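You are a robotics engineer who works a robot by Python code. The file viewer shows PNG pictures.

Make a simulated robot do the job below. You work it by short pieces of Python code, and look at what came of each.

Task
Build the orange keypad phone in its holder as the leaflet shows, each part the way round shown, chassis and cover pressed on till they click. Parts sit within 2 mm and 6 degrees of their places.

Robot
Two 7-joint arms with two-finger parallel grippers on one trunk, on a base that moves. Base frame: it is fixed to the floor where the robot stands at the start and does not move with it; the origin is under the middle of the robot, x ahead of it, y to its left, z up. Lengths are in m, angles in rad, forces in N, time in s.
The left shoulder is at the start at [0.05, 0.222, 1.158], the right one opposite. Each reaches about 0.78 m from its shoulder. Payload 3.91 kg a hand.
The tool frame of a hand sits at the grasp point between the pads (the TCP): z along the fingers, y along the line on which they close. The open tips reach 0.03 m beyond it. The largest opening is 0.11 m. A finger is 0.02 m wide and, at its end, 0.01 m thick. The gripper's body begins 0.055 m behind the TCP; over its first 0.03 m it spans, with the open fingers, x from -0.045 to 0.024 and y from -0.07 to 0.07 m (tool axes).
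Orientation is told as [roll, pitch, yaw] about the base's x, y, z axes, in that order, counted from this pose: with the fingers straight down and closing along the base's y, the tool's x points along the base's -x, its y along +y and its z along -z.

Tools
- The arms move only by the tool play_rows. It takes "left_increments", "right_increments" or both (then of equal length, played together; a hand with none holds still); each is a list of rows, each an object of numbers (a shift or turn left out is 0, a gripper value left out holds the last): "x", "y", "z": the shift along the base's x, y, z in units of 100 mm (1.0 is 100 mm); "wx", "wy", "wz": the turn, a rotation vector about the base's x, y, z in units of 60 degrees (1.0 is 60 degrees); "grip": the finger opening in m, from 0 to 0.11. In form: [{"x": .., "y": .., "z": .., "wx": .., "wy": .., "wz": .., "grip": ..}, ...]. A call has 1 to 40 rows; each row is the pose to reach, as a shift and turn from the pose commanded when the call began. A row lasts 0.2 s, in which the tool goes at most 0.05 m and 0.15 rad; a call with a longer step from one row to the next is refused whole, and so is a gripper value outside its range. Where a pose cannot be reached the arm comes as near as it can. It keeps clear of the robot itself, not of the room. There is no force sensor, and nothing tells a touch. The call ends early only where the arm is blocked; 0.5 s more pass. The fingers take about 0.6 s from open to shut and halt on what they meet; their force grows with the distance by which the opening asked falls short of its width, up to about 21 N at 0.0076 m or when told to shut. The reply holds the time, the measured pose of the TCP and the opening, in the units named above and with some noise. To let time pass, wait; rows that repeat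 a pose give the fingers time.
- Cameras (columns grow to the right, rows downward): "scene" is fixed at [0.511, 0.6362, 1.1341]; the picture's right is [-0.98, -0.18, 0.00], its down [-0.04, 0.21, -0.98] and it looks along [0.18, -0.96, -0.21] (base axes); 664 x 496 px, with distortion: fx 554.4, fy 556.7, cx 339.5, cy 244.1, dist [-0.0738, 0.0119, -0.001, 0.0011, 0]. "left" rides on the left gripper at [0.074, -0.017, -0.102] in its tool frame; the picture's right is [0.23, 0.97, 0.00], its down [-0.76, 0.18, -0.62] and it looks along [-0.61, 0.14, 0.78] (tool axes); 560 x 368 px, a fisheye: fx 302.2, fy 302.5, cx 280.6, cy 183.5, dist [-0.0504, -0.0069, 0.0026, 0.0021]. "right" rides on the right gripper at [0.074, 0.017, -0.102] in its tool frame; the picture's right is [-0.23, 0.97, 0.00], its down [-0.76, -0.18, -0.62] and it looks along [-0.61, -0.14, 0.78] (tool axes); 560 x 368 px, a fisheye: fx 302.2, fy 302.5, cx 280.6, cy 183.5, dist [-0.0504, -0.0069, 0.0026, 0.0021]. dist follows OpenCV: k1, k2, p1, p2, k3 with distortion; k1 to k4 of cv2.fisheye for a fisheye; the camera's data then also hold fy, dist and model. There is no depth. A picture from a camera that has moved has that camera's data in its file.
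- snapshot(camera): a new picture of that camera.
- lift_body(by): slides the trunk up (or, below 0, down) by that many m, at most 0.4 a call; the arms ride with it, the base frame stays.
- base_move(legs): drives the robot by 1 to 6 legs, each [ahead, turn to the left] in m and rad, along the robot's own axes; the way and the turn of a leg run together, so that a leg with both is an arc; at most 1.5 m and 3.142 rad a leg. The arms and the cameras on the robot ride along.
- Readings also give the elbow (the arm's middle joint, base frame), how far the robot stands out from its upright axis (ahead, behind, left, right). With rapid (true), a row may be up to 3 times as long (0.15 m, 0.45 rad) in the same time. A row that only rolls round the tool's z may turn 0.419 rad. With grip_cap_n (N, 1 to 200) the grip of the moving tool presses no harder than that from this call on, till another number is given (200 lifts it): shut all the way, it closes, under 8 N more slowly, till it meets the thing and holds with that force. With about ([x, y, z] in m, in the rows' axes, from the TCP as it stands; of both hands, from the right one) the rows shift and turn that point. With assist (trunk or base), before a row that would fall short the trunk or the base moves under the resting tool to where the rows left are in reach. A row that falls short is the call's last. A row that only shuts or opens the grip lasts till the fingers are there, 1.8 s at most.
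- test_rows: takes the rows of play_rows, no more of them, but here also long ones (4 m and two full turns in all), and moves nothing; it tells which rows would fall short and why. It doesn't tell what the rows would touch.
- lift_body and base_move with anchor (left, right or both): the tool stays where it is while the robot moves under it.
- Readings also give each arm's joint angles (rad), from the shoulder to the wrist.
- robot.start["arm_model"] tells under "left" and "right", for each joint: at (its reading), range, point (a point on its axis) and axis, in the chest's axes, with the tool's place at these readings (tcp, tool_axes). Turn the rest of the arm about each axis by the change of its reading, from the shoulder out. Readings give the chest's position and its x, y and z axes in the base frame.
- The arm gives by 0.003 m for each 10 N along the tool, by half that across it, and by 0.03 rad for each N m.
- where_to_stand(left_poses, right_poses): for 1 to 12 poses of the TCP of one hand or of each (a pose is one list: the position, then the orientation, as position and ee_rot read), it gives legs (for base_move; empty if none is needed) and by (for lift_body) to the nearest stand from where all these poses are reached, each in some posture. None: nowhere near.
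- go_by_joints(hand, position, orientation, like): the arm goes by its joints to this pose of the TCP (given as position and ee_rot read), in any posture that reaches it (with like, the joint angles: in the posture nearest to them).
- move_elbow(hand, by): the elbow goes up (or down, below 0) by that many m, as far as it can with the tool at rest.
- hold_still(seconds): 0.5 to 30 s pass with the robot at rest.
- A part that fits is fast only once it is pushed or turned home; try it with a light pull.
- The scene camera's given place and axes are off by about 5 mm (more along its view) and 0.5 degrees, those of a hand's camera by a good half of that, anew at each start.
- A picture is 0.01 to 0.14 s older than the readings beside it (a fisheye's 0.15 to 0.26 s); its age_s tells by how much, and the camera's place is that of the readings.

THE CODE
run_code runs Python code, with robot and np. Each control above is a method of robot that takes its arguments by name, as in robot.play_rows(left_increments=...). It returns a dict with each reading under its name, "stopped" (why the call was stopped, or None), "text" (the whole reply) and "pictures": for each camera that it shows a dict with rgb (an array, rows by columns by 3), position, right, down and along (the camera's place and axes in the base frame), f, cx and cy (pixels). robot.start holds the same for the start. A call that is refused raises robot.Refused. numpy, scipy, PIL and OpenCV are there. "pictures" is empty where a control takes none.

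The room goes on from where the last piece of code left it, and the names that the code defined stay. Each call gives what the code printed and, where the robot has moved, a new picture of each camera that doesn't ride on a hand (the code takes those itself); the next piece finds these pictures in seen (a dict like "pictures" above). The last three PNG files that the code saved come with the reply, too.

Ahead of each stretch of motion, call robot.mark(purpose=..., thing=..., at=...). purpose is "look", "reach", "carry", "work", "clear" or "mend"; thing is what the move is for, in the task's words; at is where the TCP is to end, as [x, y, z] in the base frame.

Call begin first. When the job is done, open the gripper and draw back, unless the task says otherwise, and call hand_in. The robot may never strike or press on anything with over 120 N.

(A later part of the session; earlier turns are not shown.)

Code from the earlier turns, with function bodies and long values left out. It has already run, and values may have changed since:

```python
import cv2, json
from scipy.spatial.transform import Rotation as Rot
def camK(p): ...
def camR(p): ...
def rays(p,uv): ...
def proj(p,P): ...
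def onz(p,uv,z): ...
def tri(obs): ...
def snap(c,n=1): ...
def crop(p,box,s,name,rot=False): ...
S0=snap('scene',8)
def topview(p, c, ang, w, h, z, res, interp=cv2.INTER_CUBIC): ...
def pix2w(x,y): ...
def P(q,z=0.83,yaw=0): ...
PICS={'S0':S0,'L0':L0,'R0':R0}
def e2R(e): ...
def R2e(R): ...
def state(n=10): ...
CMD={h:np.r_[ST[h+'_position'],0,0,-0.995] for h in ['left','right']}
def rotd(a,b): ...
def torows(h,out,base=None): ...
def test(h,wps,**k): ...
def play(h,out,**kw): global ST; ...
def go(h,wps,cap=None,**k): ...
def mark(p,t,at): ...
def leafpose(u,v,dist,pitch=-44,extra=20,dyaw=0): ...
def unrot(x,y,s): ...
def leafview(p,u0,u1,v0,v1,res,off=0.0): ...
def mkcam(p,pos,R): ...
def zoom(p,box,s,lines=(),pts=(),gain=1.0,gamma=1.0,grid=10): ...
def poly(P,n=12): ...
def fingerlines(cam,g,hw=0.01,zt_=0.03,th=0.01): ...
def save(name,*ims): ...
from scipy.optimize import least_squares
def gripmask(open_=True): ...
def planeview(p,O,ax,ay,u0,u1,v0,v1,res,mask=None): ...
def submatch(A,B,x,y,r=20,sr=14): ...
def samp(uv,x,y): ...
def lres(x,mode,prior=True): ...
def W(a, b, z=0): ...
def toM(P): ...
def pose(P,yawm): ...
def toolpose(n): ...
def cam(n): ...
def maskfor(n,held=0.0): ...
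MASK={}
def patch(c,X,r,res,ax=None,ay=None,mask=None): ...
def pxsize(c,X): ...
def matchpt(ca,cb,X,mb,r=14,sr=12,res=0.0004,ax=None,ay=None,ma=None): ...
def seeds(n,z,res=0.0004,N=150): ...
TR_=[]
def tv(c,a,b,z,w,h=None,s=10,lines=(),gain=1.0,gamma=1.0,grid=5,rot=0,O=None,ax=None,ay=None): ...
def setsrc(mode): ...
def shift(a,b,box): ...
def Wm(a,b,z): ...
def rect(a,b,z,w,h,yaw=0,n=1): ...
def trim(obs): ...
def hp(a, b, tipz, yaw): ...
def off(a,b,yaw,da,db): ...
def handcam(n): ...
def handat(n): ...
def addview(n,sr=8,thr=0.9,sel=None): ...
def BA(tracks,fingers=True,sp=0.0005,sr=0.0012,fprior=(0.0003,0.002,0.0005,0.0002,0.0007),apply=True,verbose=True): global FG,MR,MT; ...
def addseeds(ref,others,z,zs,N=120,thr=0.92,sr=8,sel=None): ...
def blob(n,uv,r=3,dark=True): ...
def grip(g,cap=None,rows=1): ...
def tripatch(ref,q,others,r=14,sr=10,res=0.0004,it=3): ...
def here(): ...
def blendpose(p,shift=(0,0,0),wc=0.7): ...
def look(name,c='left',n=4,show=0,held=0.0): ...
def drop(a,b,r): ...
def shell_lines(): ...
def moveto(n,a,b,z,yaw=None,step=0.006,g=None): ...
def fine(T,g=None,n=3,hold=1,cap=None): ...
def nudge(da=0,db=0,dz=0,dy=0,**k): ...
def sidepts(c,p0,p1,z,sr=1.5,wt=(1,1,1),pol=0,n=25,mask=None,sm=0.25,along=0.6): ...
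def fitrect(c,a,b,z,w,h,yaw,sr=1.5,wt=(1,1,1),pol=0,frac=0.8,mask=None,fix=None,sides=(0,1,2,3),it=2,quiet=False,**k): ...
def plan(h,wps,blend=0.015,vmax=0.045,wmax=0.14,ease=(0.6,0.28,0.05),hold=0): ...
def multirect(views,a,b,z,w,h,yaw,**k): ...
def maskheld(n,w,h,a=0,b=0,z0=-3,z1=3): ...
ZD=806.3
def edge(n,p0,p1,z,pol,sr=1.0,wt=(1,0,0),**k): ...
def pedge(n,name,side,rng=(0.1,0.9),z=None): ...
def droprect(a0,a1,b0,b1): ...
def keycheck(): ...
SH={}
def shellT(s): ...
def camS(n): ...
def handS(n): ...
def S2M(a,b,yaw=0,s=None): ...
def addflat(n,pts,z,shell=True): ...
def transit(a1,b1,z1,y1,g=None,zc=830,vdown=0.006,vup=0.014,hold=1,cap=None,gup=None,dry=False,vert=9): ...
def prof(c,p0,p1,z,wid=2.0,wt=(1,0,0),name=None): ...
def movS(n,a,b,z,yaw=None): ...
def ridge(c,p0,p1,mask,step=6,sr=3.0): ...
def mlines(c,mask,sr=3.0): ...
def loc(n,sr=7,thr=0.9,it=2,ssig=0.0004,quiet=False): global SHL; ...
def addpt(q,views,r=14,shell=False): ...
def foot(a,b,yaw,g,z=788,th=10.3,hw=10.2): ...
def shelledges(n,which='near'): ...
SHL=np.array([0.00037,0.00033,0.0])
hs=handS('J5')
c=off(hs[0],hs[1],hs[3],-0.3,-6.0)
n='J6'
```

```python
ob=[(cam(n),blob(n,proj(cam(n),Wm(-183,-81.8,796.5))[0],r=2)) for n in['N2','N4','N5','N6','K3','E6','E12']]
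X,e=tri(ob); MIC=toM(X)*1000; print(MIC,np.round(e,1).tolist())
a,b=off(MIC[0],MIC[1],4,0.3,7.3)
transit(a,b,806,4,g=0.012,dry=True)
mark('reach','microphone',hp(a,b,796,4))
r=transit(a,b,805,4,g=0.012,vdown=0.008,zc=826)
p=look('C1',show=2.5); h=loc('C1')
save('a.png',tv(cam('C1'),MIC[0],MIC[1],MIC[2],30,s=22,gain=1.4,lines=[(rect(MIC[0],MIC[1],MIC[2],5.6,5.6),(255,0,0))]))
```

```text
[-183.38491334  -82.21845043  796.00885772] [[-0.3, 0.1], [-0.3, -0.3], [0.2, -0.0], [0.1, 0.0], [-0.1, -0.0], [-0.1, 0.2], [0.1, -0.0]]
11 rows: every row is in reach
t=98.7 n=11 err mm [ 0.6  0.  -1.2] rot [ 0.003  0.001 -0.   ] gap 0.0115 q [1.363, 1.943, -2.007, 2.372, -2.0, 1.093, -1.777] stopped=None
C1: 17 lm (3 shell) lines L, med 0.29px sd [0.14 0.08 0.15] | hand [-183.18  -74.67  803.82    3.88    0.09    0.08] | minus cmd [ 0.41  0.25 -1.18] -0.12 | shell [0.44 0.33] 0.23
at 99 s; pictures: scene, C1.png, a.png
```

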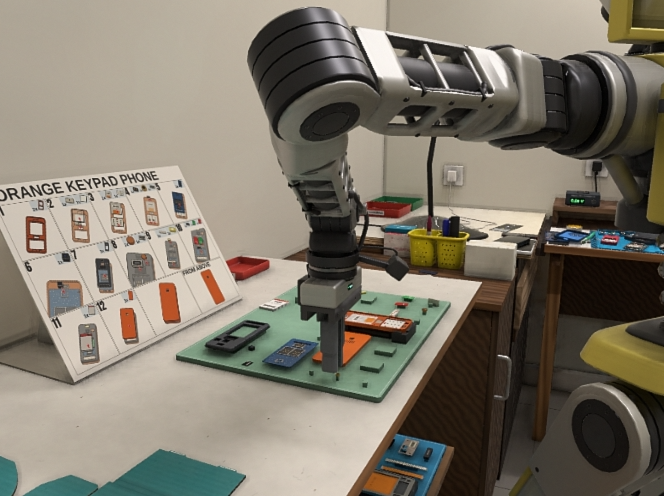

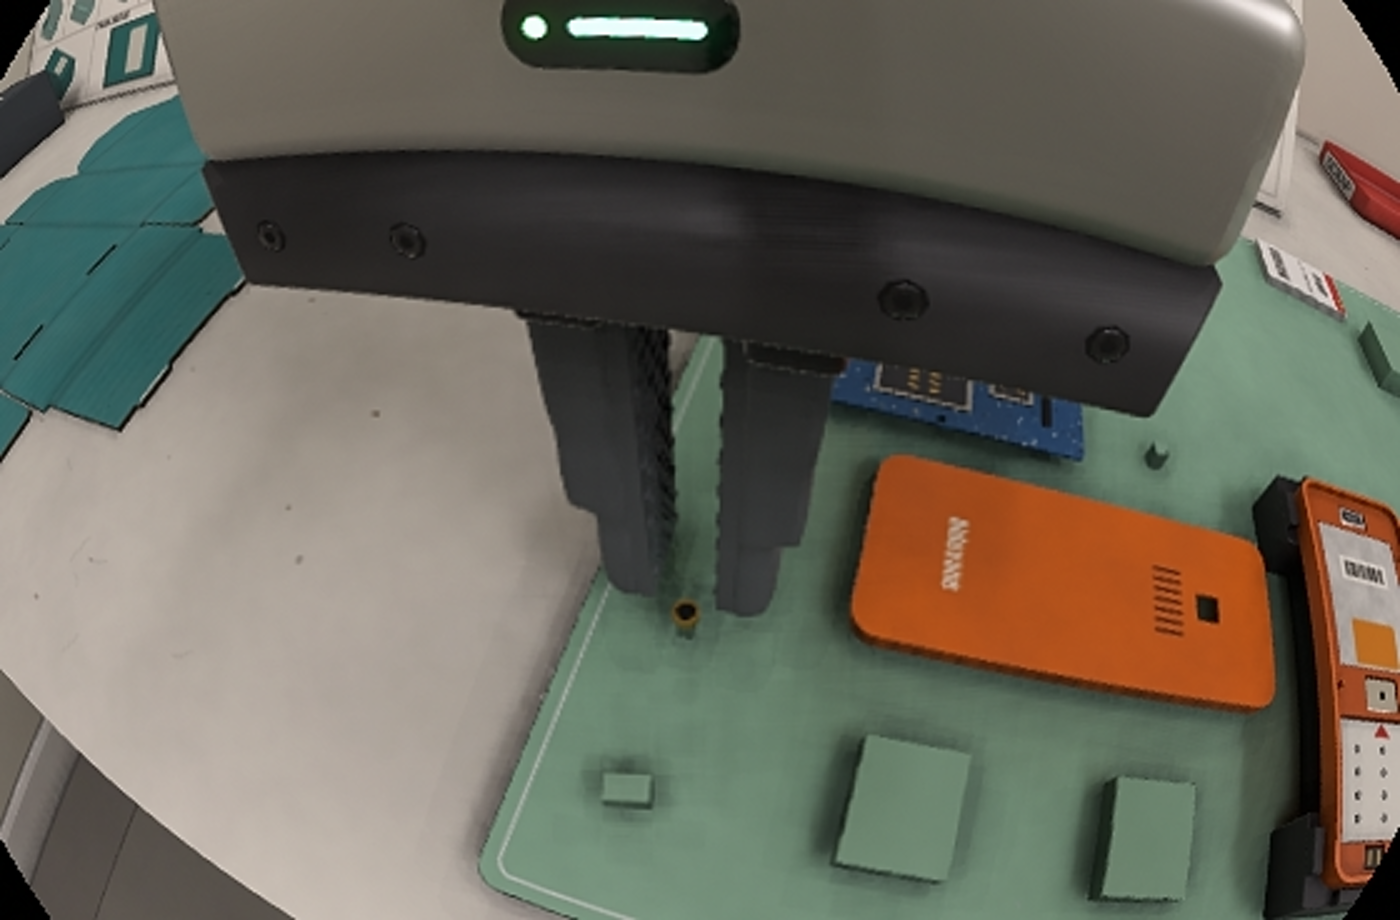

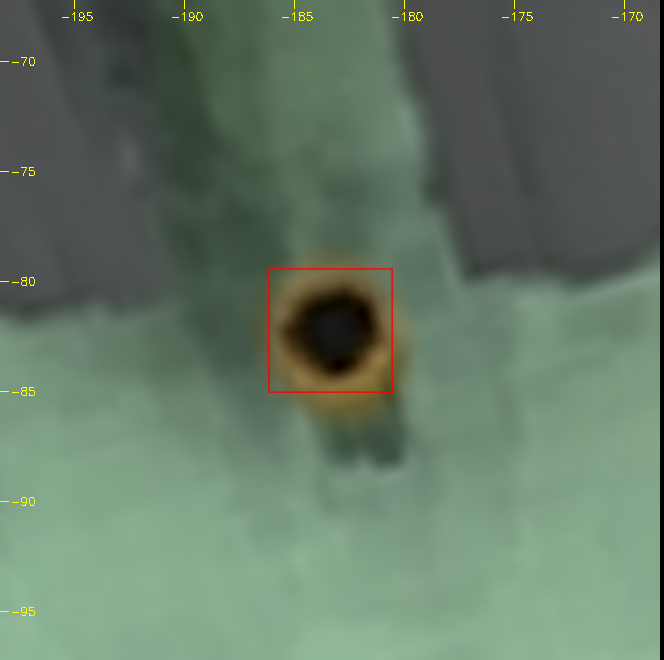

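```python
SHL=np.array([0.00037,0.00033,0.0])
a,b=off(-183.3,-82.25,4,0.3,7.2)
r=fine(moveto('C1',a,b,795.0,4),n=5,hold=1,g=0.0095)
p=look('C2'); h=loc('C2',ssig=0.00005)
def circ(c,a,b,z,r0,wt=(1,1,1),pol=1,sr=0.9,arc=(0,360)):
    P_=[]
    for it in range(2):
        P_=[]
        for th in np.arange(arc[0],arc[1],12):
            d=np.array([np.cos(np.radians(th)),np.sin(np.radians(th))]); t=np.array([-d[1],d[0]]); q=np.array([a,b])+d*r0
            e=sidepts(c,q-t*0.1,q+t*0.1,z,sr,wt,pol,n=1,along=0.2)
            if len(e): P_.append(e[0,:2])
        P_=np.array(P_); s=least_squares(lambda x:np.hypot(P_[:,0]-x[0],P_[:,1]-x[1])-x[2],[a,b,r0],loss='soft_l1',f_scale=0.1); a,b,r0=s.x
    print('circle',s.x.round(2),len(P_),np.median(np.abs(s.fun)).round(2)); return s.x
x2=circ(handcam('C2'),-0.3,-7.2,796-h[2],1.9)
save('a.png',tv(handcam('C2'),0,-5,796-h[2],22,s=24,gain=1.5))
```

```text
t=100.0 n=6 err mm [ 0.7  0.1 -0.1] rot [ 0.003  0.003 -0.002] gap 0.0088 q [1.351, 1.925, -2.03, 2.356, -2.021, 1.065, -1.763] stopped=None
C2: 14 lm (2 shell) lines L, med 0.27px sd [0.14 0.08 0.14] | hand [-184.04  -75.46  795.37    3.87    0.11    0.15] | minus cmd [-0.12 -0.17 -0.81] -0.25 | shell [0.38 0.32] 0.00
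circle [ 0.7  -6.76  1.99] 30 0.07
at 100 s; pictures: scene, a.png
```

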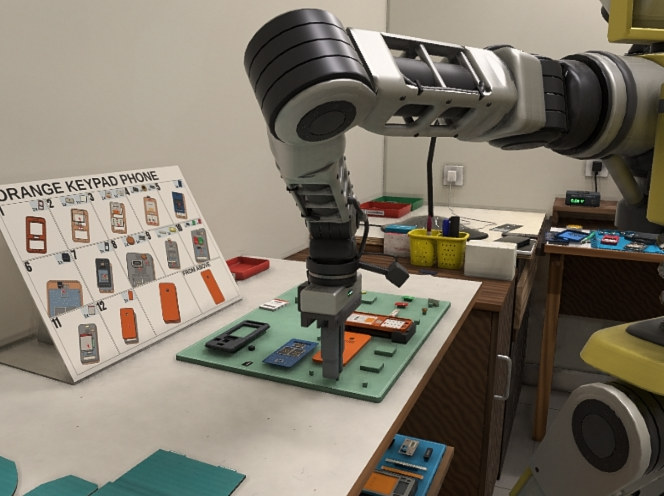

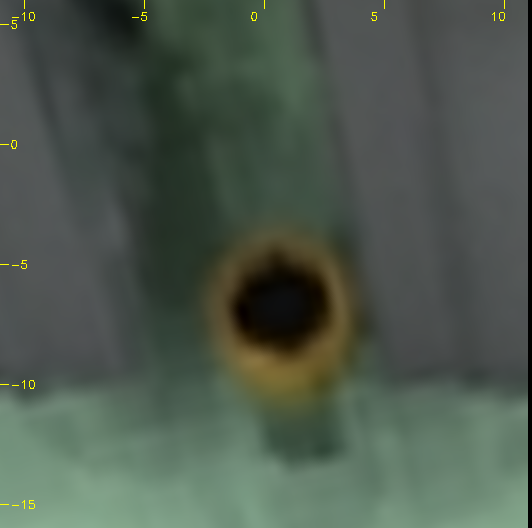

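```python
r=nudge(1.25,0.35,-0.4,n=2,hold=1)
p=look('C2'); h=loc('C2',ssig=0.00005)
x2=circ(handcam('C2'),-0.1,-7.0,796-h[2],1.95)
if abs(x2[0]+0.3)<0.5:
    r=grip(0.0043,cap=2); p=look('C3')
    x3=circ(handcam('C3'),-0.4,x2[1]+0.5,796-h[2],1.95,sr=1.2)
    save('a.png',tv(handcam('C2'),0,-5,796-h[2],22,s=24,gain=1.5),tv(handcam('C3'),0,-5,796-h[2],22,s=24,gain=1.5))
```

```text
t=100.7 n=3 err mm [0.5 0.5 0.5] rot [ 0.003  0.003 -0.002] gap 0.0088 q [1.353, 1.918, -2.03, 2.354, -2.021, 1.065, -1.758] stopped=None
C2: 15 lm (2 shell) lines L, med 0.30px sd [0.13 0.07 0.14] | hand [-182.98  -74.93  794.58    3.91    0.12    0.13] | minus cmd [-0.31  0.01 -1.2 ] -0.21 | shell [0.38 0.31] 0.00
circle [-0.51 -7.26  2.  ] 30 0.07
t=101.9 n=1 err mm [0.5 0.3 0.5] rot [ 0.003  0.003 -0.002] gap 0.0049 q [1.353, 1.918, -2.03, 2.354, -2.021, 1.065, -1.758] stopped=None
circle [-0.3  -5.69  2.06] 30 0.07
at 102 s; pictures: scene, a.png
```

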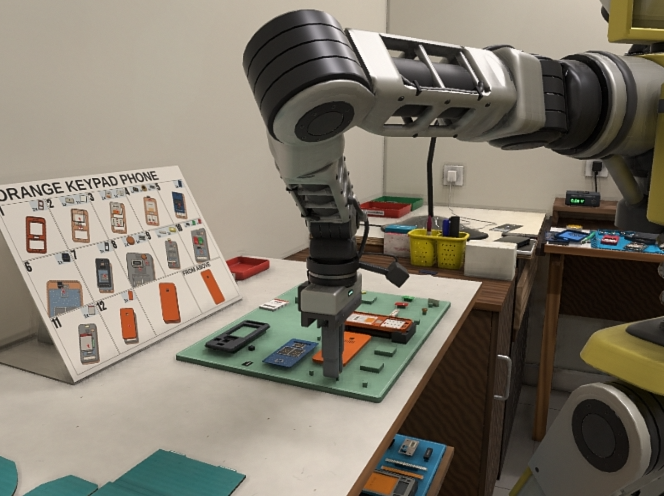

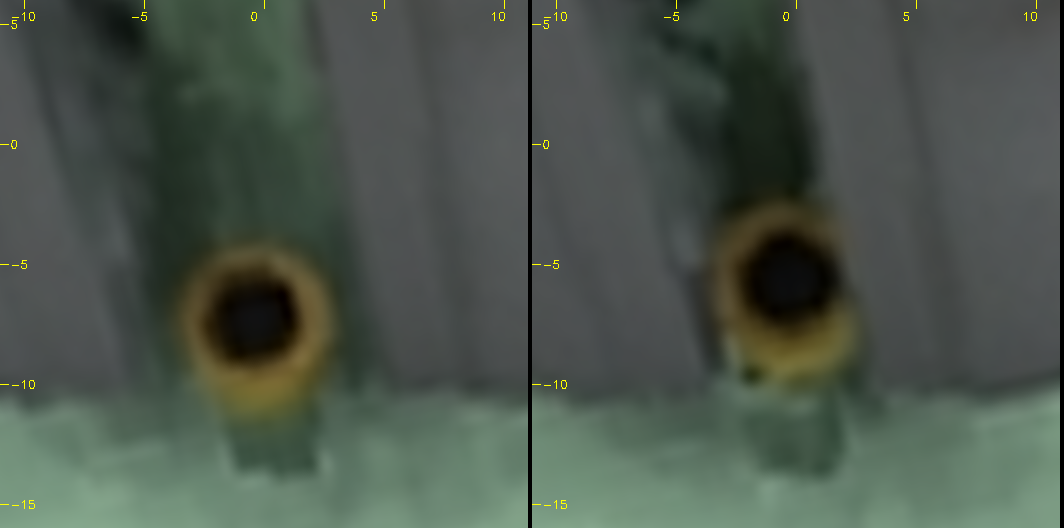

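```python
S2=snap('scene',12); PICS['S2']=S2
uv=proj(S2,Wm(-183.3,-82.2,796))[0]; print(uv)
x0,y0=int(uv[0])-16,int(uv[1])-16
def szoom(p,x0,y0,w,h,s=22,gain=1.5):
    a=np.clip(p['f32'][y0:y0+h,x0:x0+w]*gain,0,255).astype(np.uint8); return cv2.resize(a,None,fx=s,fy=s,interpolation=cv2.INTER_NEAREST)
save('a.png',szoom(S0,x0,y0,28,28),szoom(S2,x0,y0,28,28))
save('b.png',zoom(PICS['C2'],(268,112,298,146),20,gain=1.7),zoom(PICS['C3'],(268,112,298,146),20,gain=1.7))
```

```text
[338.55164974 377.98312183]
at 102 s; pictures: a.png, b.png
```

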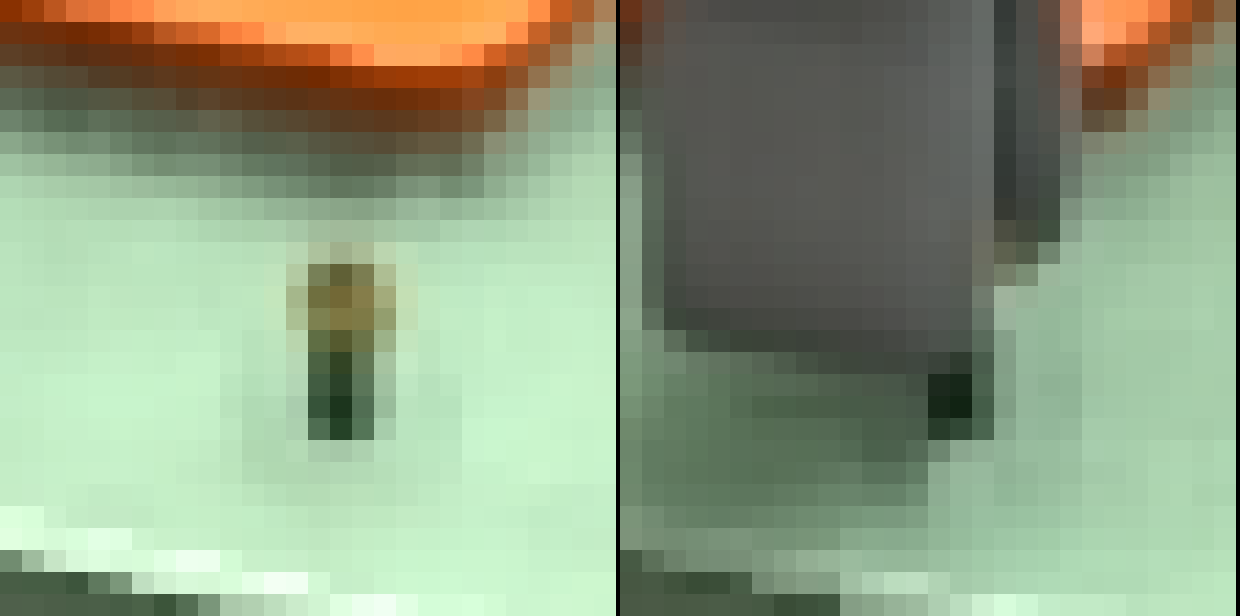

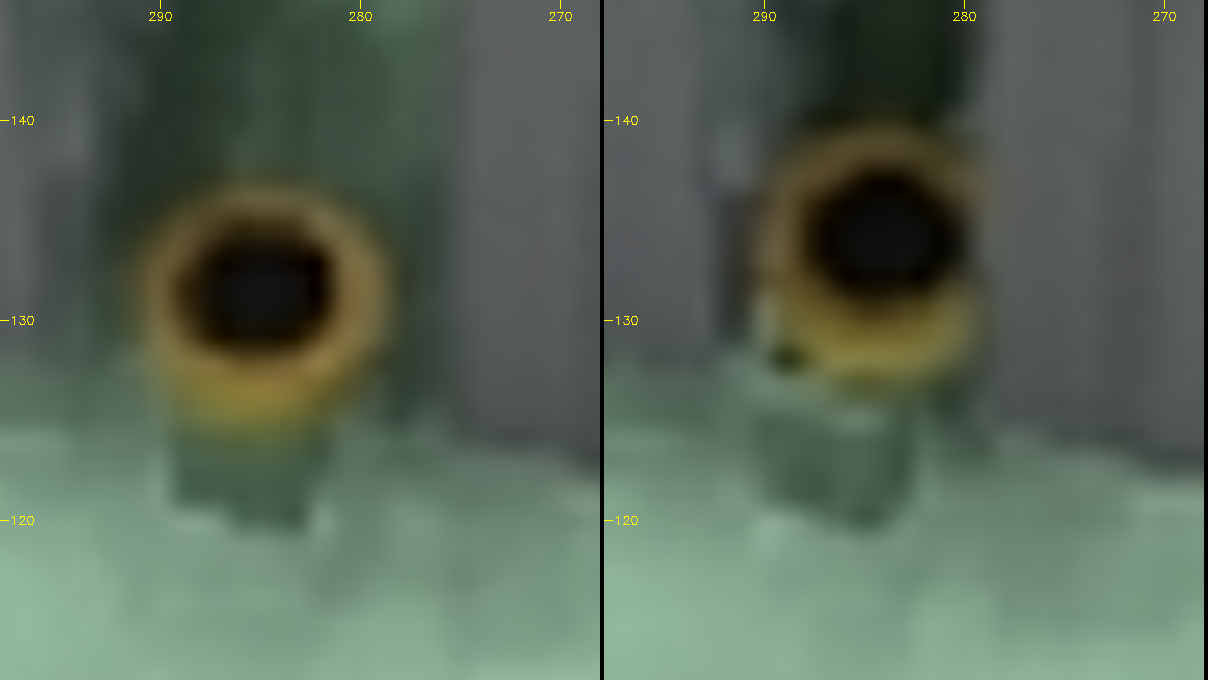

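```python
drop(-183,-82,10)
SHL=np.array([0.00037,0.00033,0.0])
ta,tb=off(16.4,-120.1,6,0.2,7.2); print(ta,tb)
a,b,y=S2M(ta,tb,6)
mark('carry','microphone',hp(a,b,808,6))
r=transit(a+0.2,b-0.45,816.8,6,vup=0.012)
p=look('C4',held=0.008,show=0); h=loc('C4',ssig=0.0001); print(handS('C4')); shelledges('C4')
circ(handcam('C4'),-0.3,-5.7,1.42,2.0)
save('a.png',tv(camS('C4'),6.4,-112,ZD,64,44,s=15,gain=1.6,gamma=0.8,lines=shell_lines()),tv(handcam('C4'),0,-5,1.42,20,s=20,gain=1.7,gamma=0.8))
```

```text
15.846299443546547 -112.9185366606949
t=104.6 n=13 err mm [-0.4  0.7 -0.6] rot [ 0.002 -0.002  0.003] gap 0.0057 q [1.417, 1.112, -1.909, 2.297, -1.95, 1.274, -1.002] stopped=None
C4: 29 lm (0 shell) lines RN, med 0.18px sd [0.07 0.09 0.06] | hand [  16.15 -113.14  815.67    6.09    0.14   -0.11] | minus cmd [-0.27 -0.1  -1.13] 0.09 | shell [0.37 0.33] 0.00
[  15.78 -113.47  815.67    6.09    0.14   -0.11]
C4 pockets a -4.20(-61) -2.25(+55) -0.75(-52) 1.80(+52) 3.05(-51) 5.20(+44) 19.85(+18)
C4 rim r 30.40(+22) 32.80(-34)
C4 rim near -125.15(+68) -126.85(-88) -129.00(-25)
C4 keypad near -118.05(-21)
circle [-0.29 -5.65  2.1 ] 30 0.08
at 105 s; pictures: scene, a.png
```

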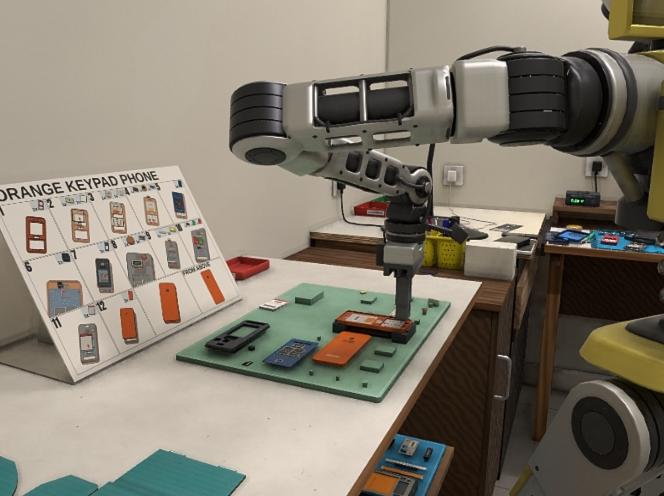

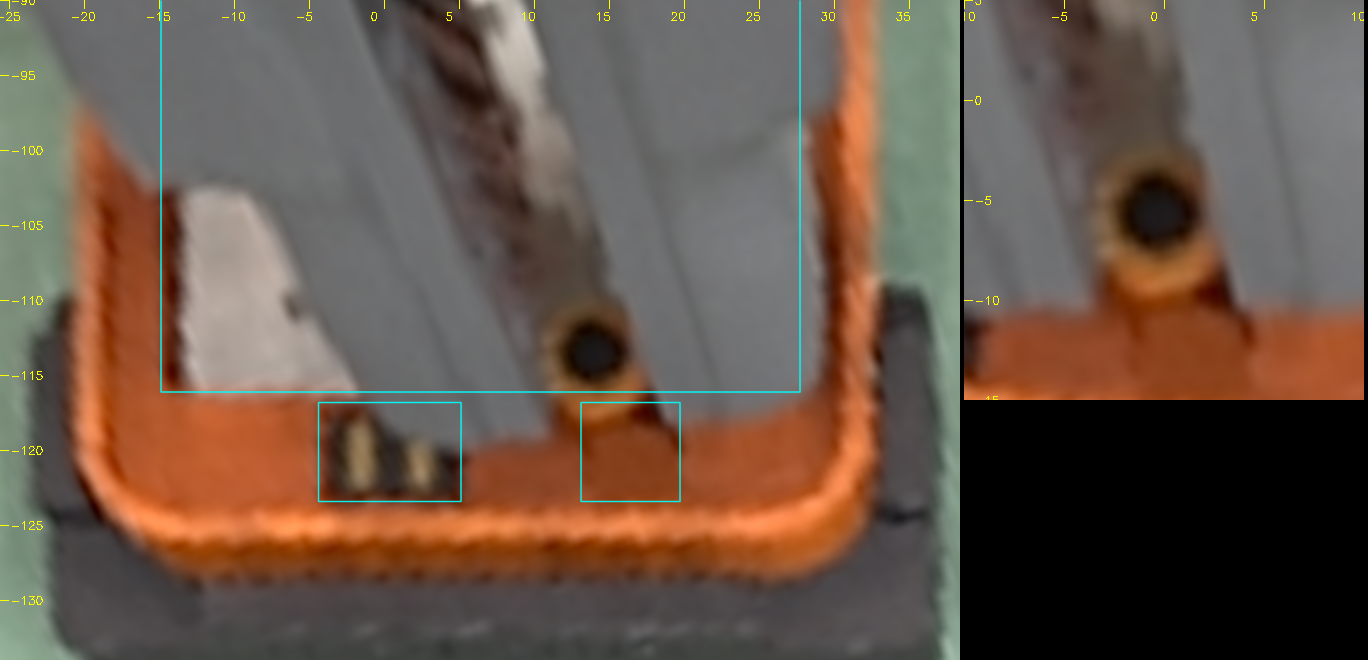

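```python
r=fine(movS('C4',15.9,-112.95,807.95),n=5,hold=2)
p=look('C5',held=0.008); h=loc('C5',ssig=0.0001); hs=handS('C5'); shelledges('C5'); c=off(hs[0],hs[1],hs[3],-0.1,-7.2); print('part',np.round(c,2)); n='C5'
if abs(c[0]-16.5)<0.35 and abs(c[1]+120.1)<0.35 and hs[2]<808.8:
    mark('clear','microphone',CMD['left'])
    r=grip(0.0076,rows=2); p=look('C6',held=0.008); loc('C6',ssig=0.0001); n='C6'
save('a.png',tv(camS(n),14,-118,ZD,40,24,s=24,gain=1.8,gamma=0.8,lines=shell_lines()))
```

```text
t=106.1 n=7 err mm [-0.1 -0.2 -0.6] rot [ 0.002 -0.002  0.003] gap 0.0057 q [1.4, 1.107, -1.916, 2.281, -1.969, 1.258, -1.004] stopped=None
C5: 30 lm (0 shell) lines RN, med 0.19px sd [0.06 0.08 0.07] | hand [  16.01 -112.37  808.06    6.05    0.12   -0.08] | minus cmd [-0.53  0.15 -1.02] 0.05 | shell [0.37 0.33] 0.00
C5 pockets a -4.15(-61) -2.30(+51) -0.85(-55) 1.45(+31) 3.05(-12) 13.55(+17) 17.50(-12) 19.75(+20)
C5 rim r 30.65(+30) 32.85(-34)
C5 rim near -125.15(+74) -126.75(-86) -129.05(-26)
C5 keypad near -112.35(-3) -113.10(-2) -115.15(-2) -116.55(-1) -118.55(-4)
part [  16.3  -119.87]
t=107.2 n=2 err mm [1.9 0.2 0.1] rot [-0.004  0.003  0.004] gap 0.0082 q [1.4, 1.112, -1.915, 2.281, -1.969, 1.25, -1.011] stopped=None
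C6: 29 lm (0 shell) lines RN, med 0.20px sd [0.06 0.09 0.06] | hand [  15.95 -111.81  808.02    5.93   -0.18    0.09] | minus cmd [-0.59  0.71 -1.06] -0.07 | shell [0.37 0.33] 0.00
at 107 s; pictures: scene, a.png
```

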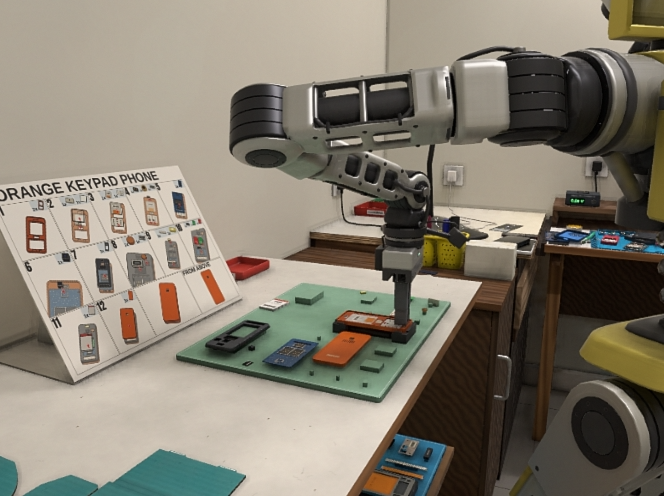

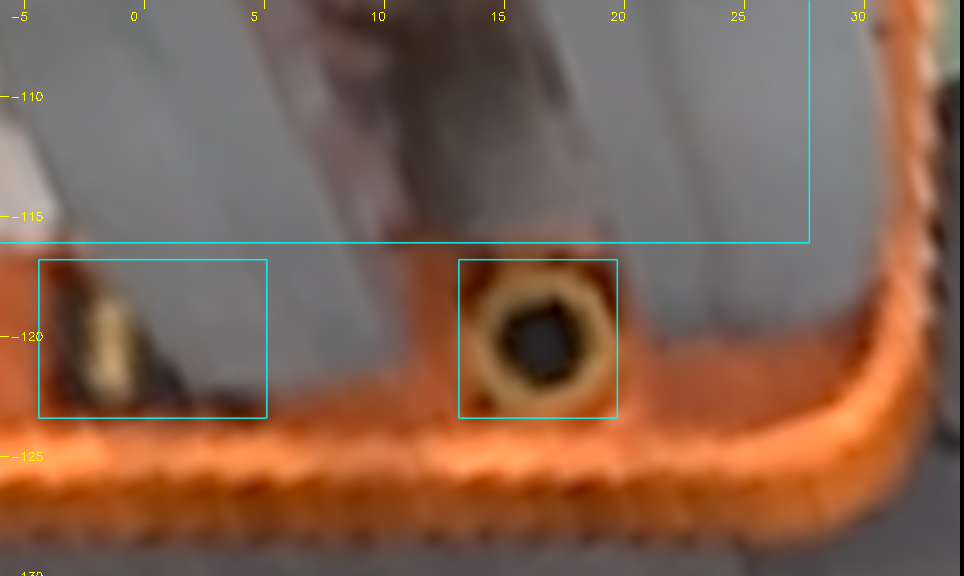

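```python
SH['C1']=SHL.copy()
def cross(a,b,z,r=1.0): return [(np.array([[a+r*np.cos(t),b+r*np.sin(t),z] for t in np.linspace(0,2*np.pi,25)]),(0,255,255))]
v2=['N5','M1','K3','K4','K5','D1','C1']; v1=['N5','W5','W6','W7','D3','K3','D1']
A=np.hstack([tv(camS(n),-14.9,-73.9,807.3,10,s=19,gain=1.4,grid=0,lines=cross(-14.9,-73.9,807.3,1.6)) for n in v2])
B=np.hstack([tv(camS(n),27.7,-27.2,807.3,10,s=19,gain=1.4,grid=0,lines=cross(27.7,-27.2,807.3,1.6)) for n in v1])
save('a.png',np.vstack([A,B]))
for n in['N1','N2','N4','E6','E12']:
    print(n,end=' '); x=fitrect(cam(n),-139,12.5,794.2,95,46.6,0,sr=2.5,wt=(0,1,-1.2),pol=1,mask=MASK[n])
save('b.png',tv(cam('N2'),-139,12.5,794.2,104,56,s=13,grid=10,gain=1.5))
```

```text
N1 rect [-139.55   12.27   95.83   47.07    0.05] z 794.2 n [22 21 25 25] mad 0.12
N2 rect [-139.56   12.26   95.86   46.99    0.11] z 794.2 n [25 24 15 25] mad 0.08
N4 rect [-139.52   12.28   95.81   47.01    0.09] z 794.2 n [24 23 25 25] mad 0.09
E6 rect [-139.79   12.25   96.4    47.09    0.07] z 794.2 n [25 25 19 10] mad 0.08
E12 rect [-139.52   12.25   95.85   47.08    0.08] z 794.2 n [25 25 20 12] mad 0.08
at 107 s; pictures: a.png, b.png
```

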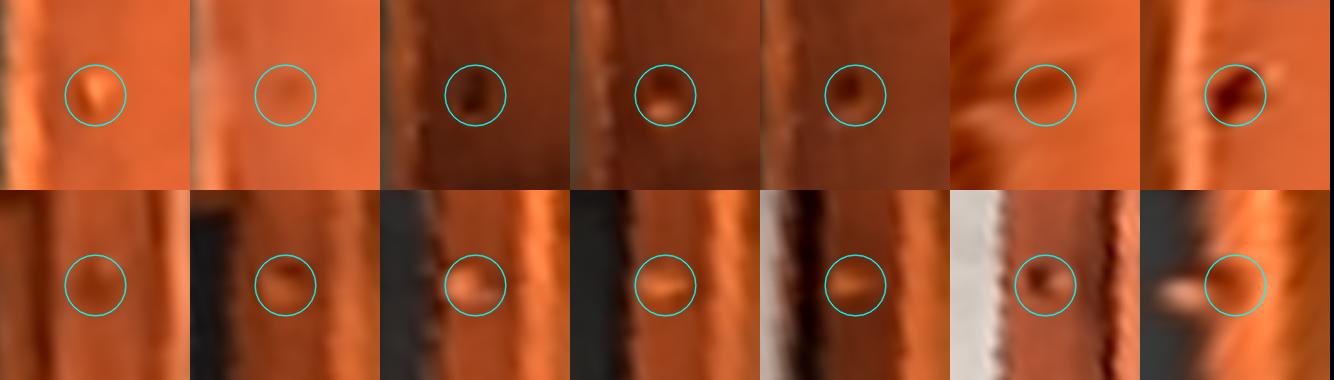

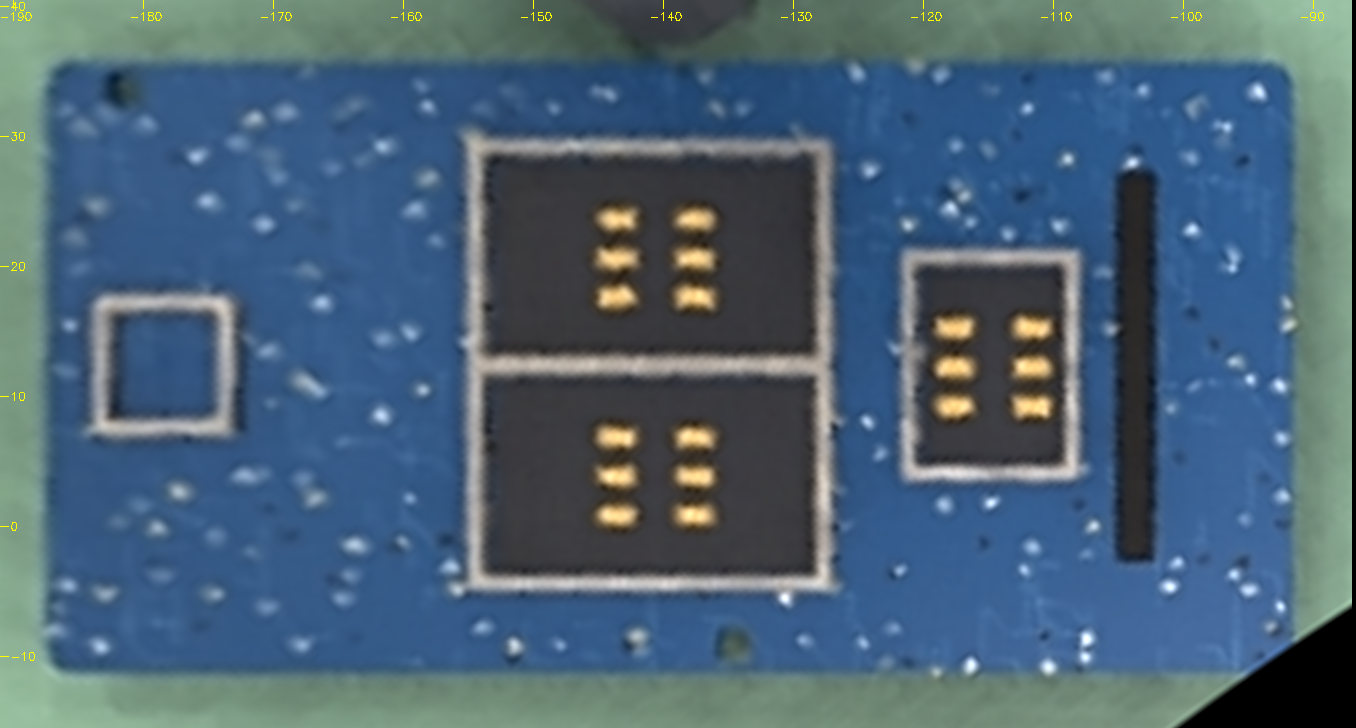

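```python
for n in['N5','K3','E6','E12','C1']:
    print(n,end=' '); x=fitrect(cam(n),-90,-50,793.5,120.5,52.5,0,sr=3,wt=(1,-1,0),pol=-1,mask=MASK[n])
pts=np.array([toM(t['X'])*1000 for t in TR_ if not t.get('leaf') and len(t['obs'])>3]); 
m=(pts[:,0]>-186)&(pts[:,0]<-93)&(pts[:,1]>-11)&(pts[:,1]<35); print(np.round(pts[m][np.argsort(pts[m][:,0])],1).tolist())
for q in[(-166,3),(-163,25),(-98,28),(-97,-4),(-113,-7)]: print(tripatch('N2',(*q,794.5),['N1','E12','E6'],r=14))
```

```text
N5 rect [-89.39 -50.22 120.44  52.64   0.07] z 793.5 n [25 25  5 25] mad 0.06
K3 rect [-89.37 -50.26 120.49  52.5    0.09] z 793.5 n [25 22  0 21] mad 0.06
E6 rect [-89.47 -50.77 120.44  52.4    0.04] z 793.5 n [25 11 25 25] mad 0.1
E12 rect [-89.5  -50.71 120.59  52.41   0.07] z 793.5 n [25  7 25 25] mad 0.12
C1 rect [-88.99 -49.77 120.62  52.37   0.06] z 793.5 n [25 25 25 25] mad 0.09
[[-185.7, 33.9, 794.1], [-183.9, 23.5, 795.6], [-181.1, 16.2, 795.1], [-177.7, 1.7, 794.2], [-174.1, 16.2, 795.4], [-174.1, 7.3, 795.4], [-171.9, 22.8, 794.5], [-169.9, 30.5, 794.2], [-169.0, -7.7, 794.1], [-164.4, 0.4, 794.3], [-160.1, 9.5, 794.8], [-158.6, 29.1, 794.9], [-154.5, 18.4, 795.4], [-152.8, -3.2, 795.4], [-152.8, 10.9, 795.2], [-151.2, 26.1, 795.5], [-150.8, -2.9, 795.3], [-144.0, 16.7, 794.5], [-143.5, 24.9, 794.4], [-143.2, 1.3, 794.8], [-137.4, 6.4, 794.6], [-137.0, 17.2, 795.0], [-130.1, 26.3, 795.2], [-128.7, 11.7, 795.4], [-128.1, -2.9, 795.2], [-123.7, 1.4, 795.1], [-119.3, 18.2, 795.0], [-118.2, 10.6, 795.1], [-118.1, 24.2, 794.6], [-110.2, 30.1, 793.6], [-109.6, 7.1, 794.9], [-109.5, 17.5, 795.1], [-103.0, -3.1, 794.4], [-102.9, 26.6, 794.6], [-97.7, 21.4, 794.6], [-93.8, 34.7, 791.6]]
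(array([-166.18,    3.04,  794.25]), [[0.0, 0.0], [0.0, 0.0], [0.0, 0.1], [0.0, -0.0]], [('N1', 0.98), ('E12', 0.923), ('E6', 0.928)])
(array([-163.09,   25.04,  794.34]), [[-0.0, -0.0], [0.0, -0.0], [0.1, -0.0], [-0.1, -0.0]], [('N1', 0.947), ('E12', 0.886), ('E6', 0.873)])
(array([-98.03,  28.04, 794.39]), [[0.0, 0.0], [-0.0, 0.0], [0.0, -0.0], [-0.0, 0.0]], [('N1', 0.974), ('E12', 0.954), ('E6', 0.943)])
(array([-97.09,  -3.89, 794.58]), [[0.1, 0.3], [0.0, 0.1], [0.1, 0.0]], [('E12', 0.756), ('E6', 0.725)])
(array([-113.08,   -6.99,  794.3 ]), [[0.1, 0.1], [-0.0, 0.0], [0.0, 0.0], [0.0, 0.0]], [('N1', 0.98), ('E12', 0.913), ('E6', 0.96)])
at 107 s; pictures: none, as the robot has not moved
```

```python
mark('reach','main board',hp(-147.5,13.2,794.3,90))
r=transit(-147.3,13.1,803.5,90.1,g=0.051,vdown=0.008,zc=826)
p=look('B1',show=2.5); h=loc('B1',ssig=0.0001)
x=fitrect(cam('B1'),-139.5,12.3,794.0,95.7,46.9,0,sr=1.5,wt=(0,1,-1.2),pol=1,mask=MASK['B1'])
```

```text
t=110.7 n=17 err mm [ 1.2 -0.5 -0.8] rot [ 0.001 -0.003  0.003] gap 0.0513 q [1.337, 1.696, -1.841, 2.068, -1.801, 1.121, -0.368] stopped=None
B1: 42 lm (0 shell) lines LNF, med 0.21px sd [0.03 0.04 0.04] | hand [-147.43   13.28  802.59   90.06   -0.06   -0.1 ] | minus cmd [-0.13  0.18 -0.91] -0.04 | shell [0.37 0.33] 0.00
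rect [-139.67   12.16   96.05   47.06    0.02] z 794.0 n [15 25 12 25] mad 0.06
at 111 s; pictures: scene, B1.png
```

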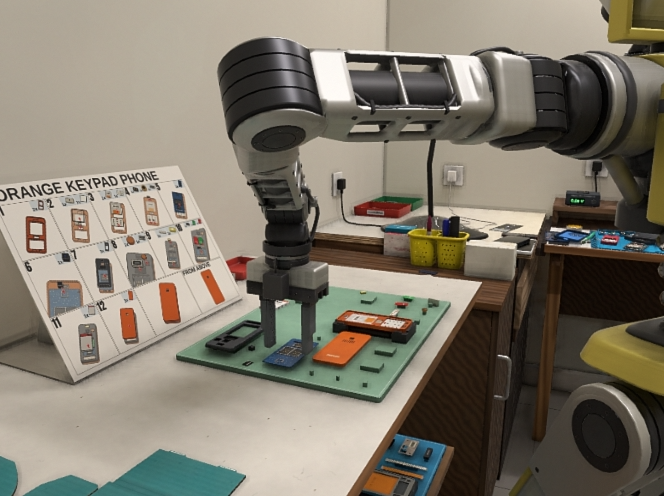

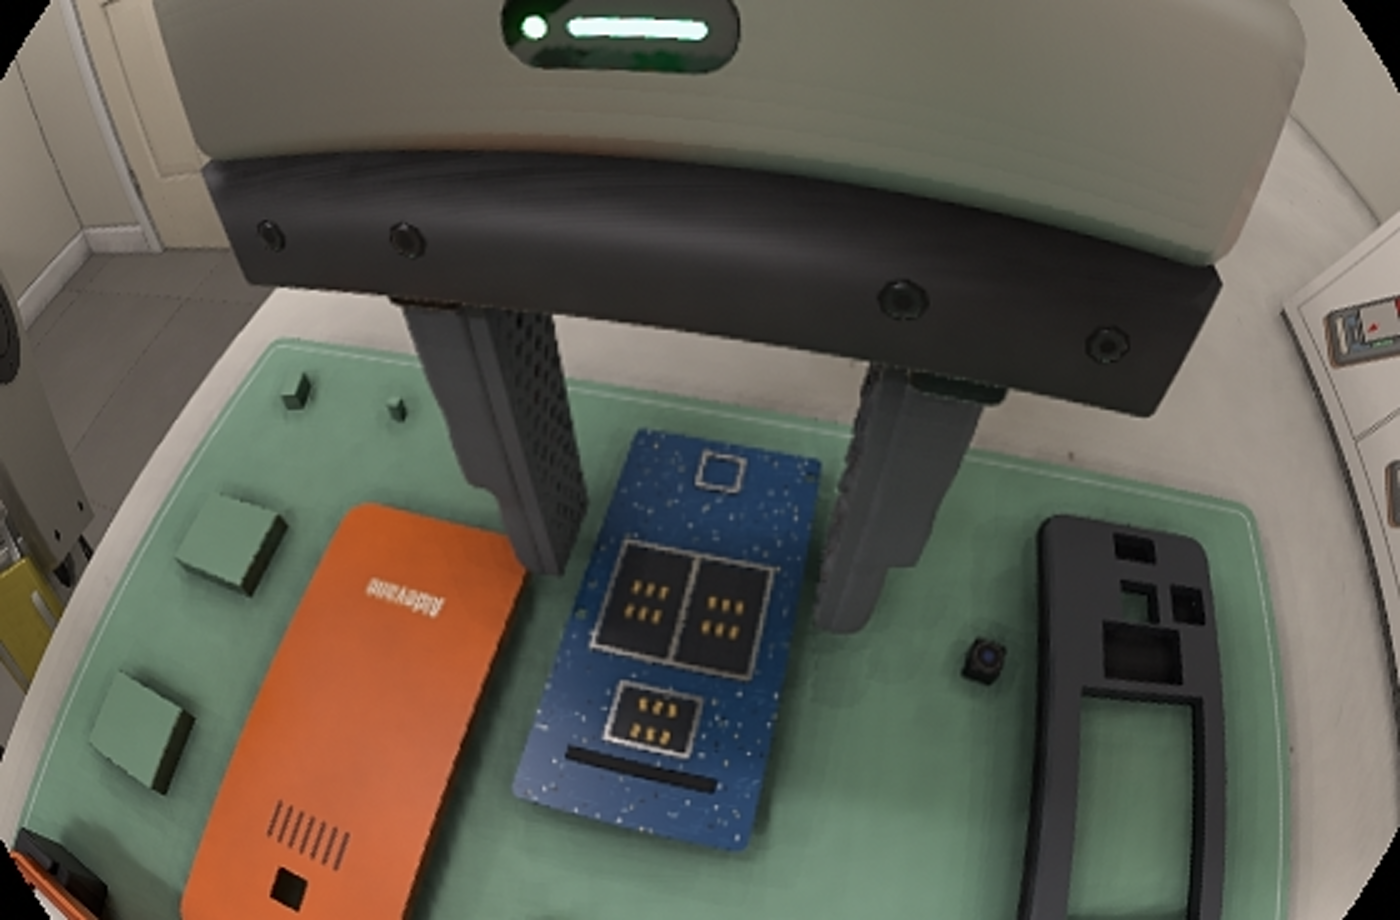

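```python
r=fine(moveto('B1',-147.5,13.2,794.2,90.05),n=5,hold=1)
p=look('B2'); h=loc('B2',ssig=0.0001)
if abs(h[2]-794.2)<0.5:
    r=grip(0.042,cap=6); p=look('B3'); h3=loc('B3',ssig=0.0001)
    for n in['B2','B3']: fitrect(handcam(n),-0.5,-8,794.0-h[2],46.9,95.7,0,sr=1.8,wt=(0,1,-1.2),pol=1,mask=MASK[n])
    save('a.png',tv(handcam('B3'),0,-8,794.3-h[2],80,110,s=9,gain=1.4))
```

```text
t=112.1 n=6 err mm [ 0.8 -0.  -0.3] rot [ 0.001 -0.003  0.003] gap 0.0513 q [1.319, 1.682, -1.855, 2.054, -1.815, 1.091, -0.361] stopped=None
B2: 39 lm (0 shell) lines LNF, med 0.18px sd [0.03 0.04 0.04] | hand [-147.7    13.33  794.38   90.     -0.11   -0.09] | minus cmd [-0.33  0.31 -0.73] -0.09 | shell [0.37 0.33] 0.00
t=112.9 n=1 err mm [ 0.9  0.1 -0.4] rot [ 0.001 -0.003  0.003] gap 0.0465 q [1.319, 1.682, -1.855, 2.054, -1.815, 1.089, -0.361] stopped=None
B3: 38 lm (0 shell) lines LNF, med 0.31px sd [0.03 0.04 0.04] | hand [-147.72   12.58  793.91   89.83   -0.35   -0.13] | minus cmd [-0.35 -0.44 -1.2 ] -0.26 | shell [0.37 0.33] 0.00
rect [-1.18 -8.   47.12 96.1   0.02] z -0.37999999999999545 n [25 13 25 14] mad 0.07
rect [-0.42 -7.82 47.26 96.48  0.29] z -0.37999999999999545 n [25 10 25 12] mad 0.07
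at 113 s; pictures: scene, a.png
```

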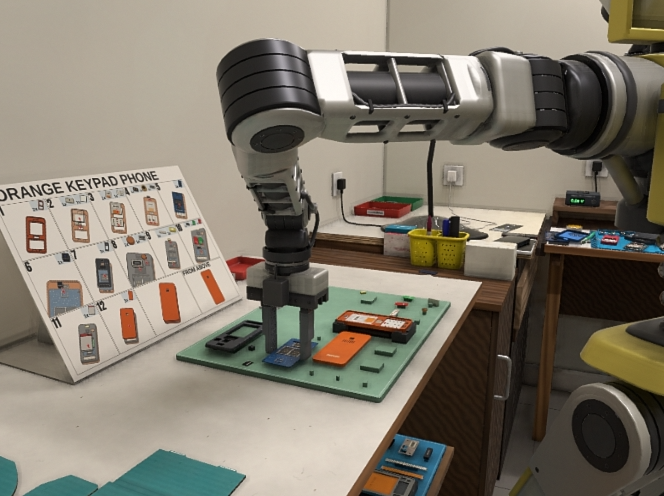

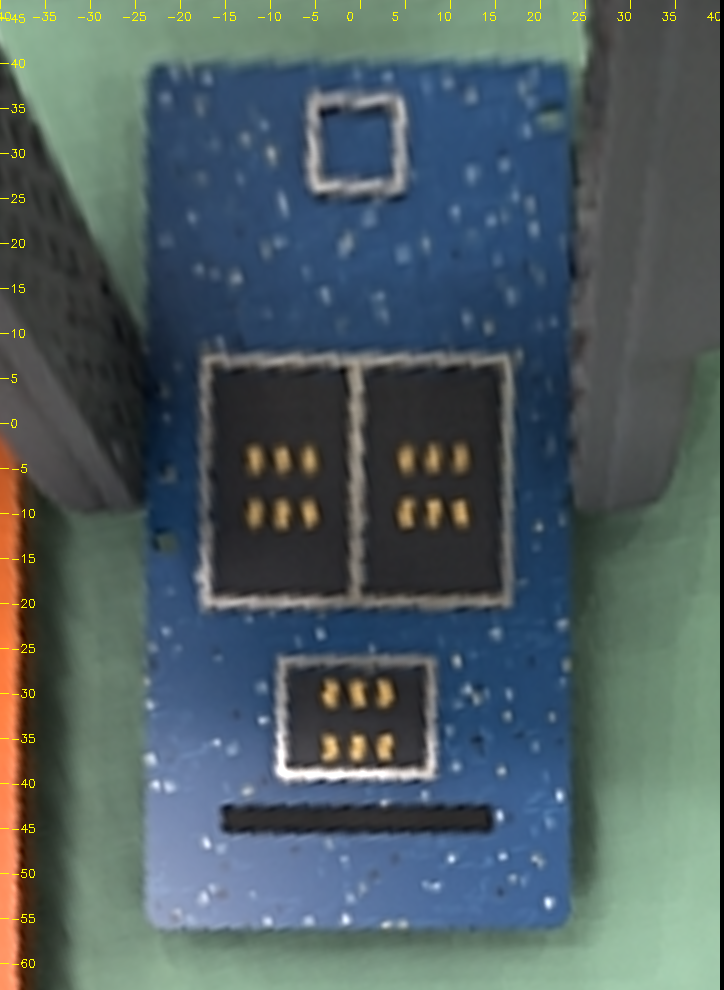

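```python
def takeobj(sel):
    L=[t for t in TR_ if not t.get('leaf') and not t.get('gone') and sel(toM(t['X'])*1000)]
    for t in L: t['gone']=True
    return L
BRD=takeobj(lambda q:-189<q[0]<-90 and -13<q[1]<38 and q[2]>791)
for t in BRD: t['obs'].pop('B3',None)
print(len(BRD))
def objcam(n,lms,c0,refs,mask,sr=8,thr=0.88,prior=(0.003,0.03)):
    """camera of view n in the object's rest frame; c0 initial guess"""
    c=c0; RC={m:cam(m) for m in refs}
    for it in range(3):
        X=[];UV=[]
        for t in lms:
            rf=[m for m in refs if m in t['obs']]
            if not rf: continue
            m=matchpt(RC[rf[0]],c,onz(RC[rf[0]],t['obs'][rf[0]],t['X'][2])[0],mask,sr=sr if it==0 else 5)
            if m and m[1]>thr: X.append(onz(RC[rf[0]],t['obs'][rf[0]],t['X'][2])[0]); UV.append(m[0])
        X=np.array(X); UV=np.array(UV); ctr=X.mean(0)
        def mk(x):
            R=Rot.from_rotvec(x[3:]).as_matrix(); return mkcam(c0,ctr+R@(c0['position']-ctr)+x[:3],R@camR(c0))
        s=least_squares(lambda x:np.r_[((proj(mk(x),X)-UV)/0.15).ravel(),x[:3]/prior[0],x[3:]/prior[1]],np.zeros(6),loss='soft_l1',x_scale=1e-3); c=mk(s.x)
    print(' obj',n,len(X),'med px',np.median(np.linalg.norm(proj(c,X)-UV,axis=1)).round(2),'shift',(s.x*1000).round(2))
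    return c
def o2w(cobj,cw,pts):
    Pw=np.array([Wm(*q) for q in pts]); return toM(cw['position']+(Pw-cobj['position'])@camR(cobj)@camR(cw).T)*1000
BPTS=[(-181.6,33.5,793.8),(-134.6,-9.0,793.8),(-139.55,12.27,793.8),(-92,12.3,793.8),(-187,12.2,793.8)]
cb=objcam('B3',BRD,mkcam(PICS['B3'],cam('B2')['position'],camR(cam('B2'))),['B2'],MASK['B3'])
print(o2w(cb,handcam('B3'),BPTS).round(2))
a,b,y=S2M(6.75,-61.1,-0.2)
mark('carry','main board',hp(a,b,810,0))
r=transit(a+0.3,b-0.3,818.8,-0.25,vup=0.012,zc=832)
p=look('B4',show=2.5); maskheld('B4',49,98,0,-8)
h=loc('B4',ssig=0.0001); print(handS('B4')); shelledges('B4')
cb=objcam('B4',BRD,mkcam(PICS['B4'],cb['position'],camR(cb)),['B2'],maskfor('B4'))
print(o2w(cb,handcam('B4'),BPTS).round(2)); print(o2w(cb,camS('B4'),BPTS).round(2))
```

```text
45
 obj B3 23 med px 0.04 shift [-0.82  0.24 -0.48  0.1   6.88 -0.31]
[[ 21.02  33.85  -0.  ]
 [-21.47 -13.16  -0.2 ]
 [ -0.2   -8.21  -0.1 ]
 [ -0.16 -55.76  -0.08]
 [ -0.28  39.24  -0.11]]
t=116.8 n=19 err mm [ 0.3  0.5 -0.3] rot [0.001 0.002 0.004] gap 0.0465 q [1.449, 1.201, -1.888, 2.171, -1.859, 1.246, -1.339] stopped=None
B4: 36 lm (0 shell) lines RN, med 0.19px sd [0.06 0.07 0.05] | hand [  7.11 -60.81 818.06  -0.08   0.16   0.09] | minus cmd [-0.31  0.26 -0.74] 0.17 | shell [0.37 0.33] 0.00
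[  6.74 -61.14 818.06  -0.08   0.16   0.09]
B4 pockets a -4.20(-88) -2.10(+80) -0.60(-67) 1.95(+62) 3.30(-74) 5.30(+83) 13.00(-29) 13.85(+41) 14.85(-61) 18.15(+67) 19.30(-57) 20.05(+36)
B4 rim r 30.60(+56) 32.65(-52)
B4 rim near -123.70(+44) -125.30(+118) -127.00(-196) -128.25(+65)
B4 keypad near -115.30(-63) -116.85(-16)
 obj B4 21 med px 0.06 shift [ 0.03  0.    0.03  1.78  2.   -0.73]
[[ 20.97  33.85  -0.05]
 [-21.49 -13.19  -0.28]
 [ -0.22  -8.22  -0.13]
 [ -0.15 -55.77  -0.06]
 [ -0.34  39.23  -0.21]]
[[  27.75  -27.32  817.9 ]
 [ -14.77  -74.3   817.87]
 [   6.5   -69.36  817.94]
 [   6.51 -116.91  818.09]
 [   6.45  -21.91  817.79]]
at 117 s; pictures: scene, B4.png
```

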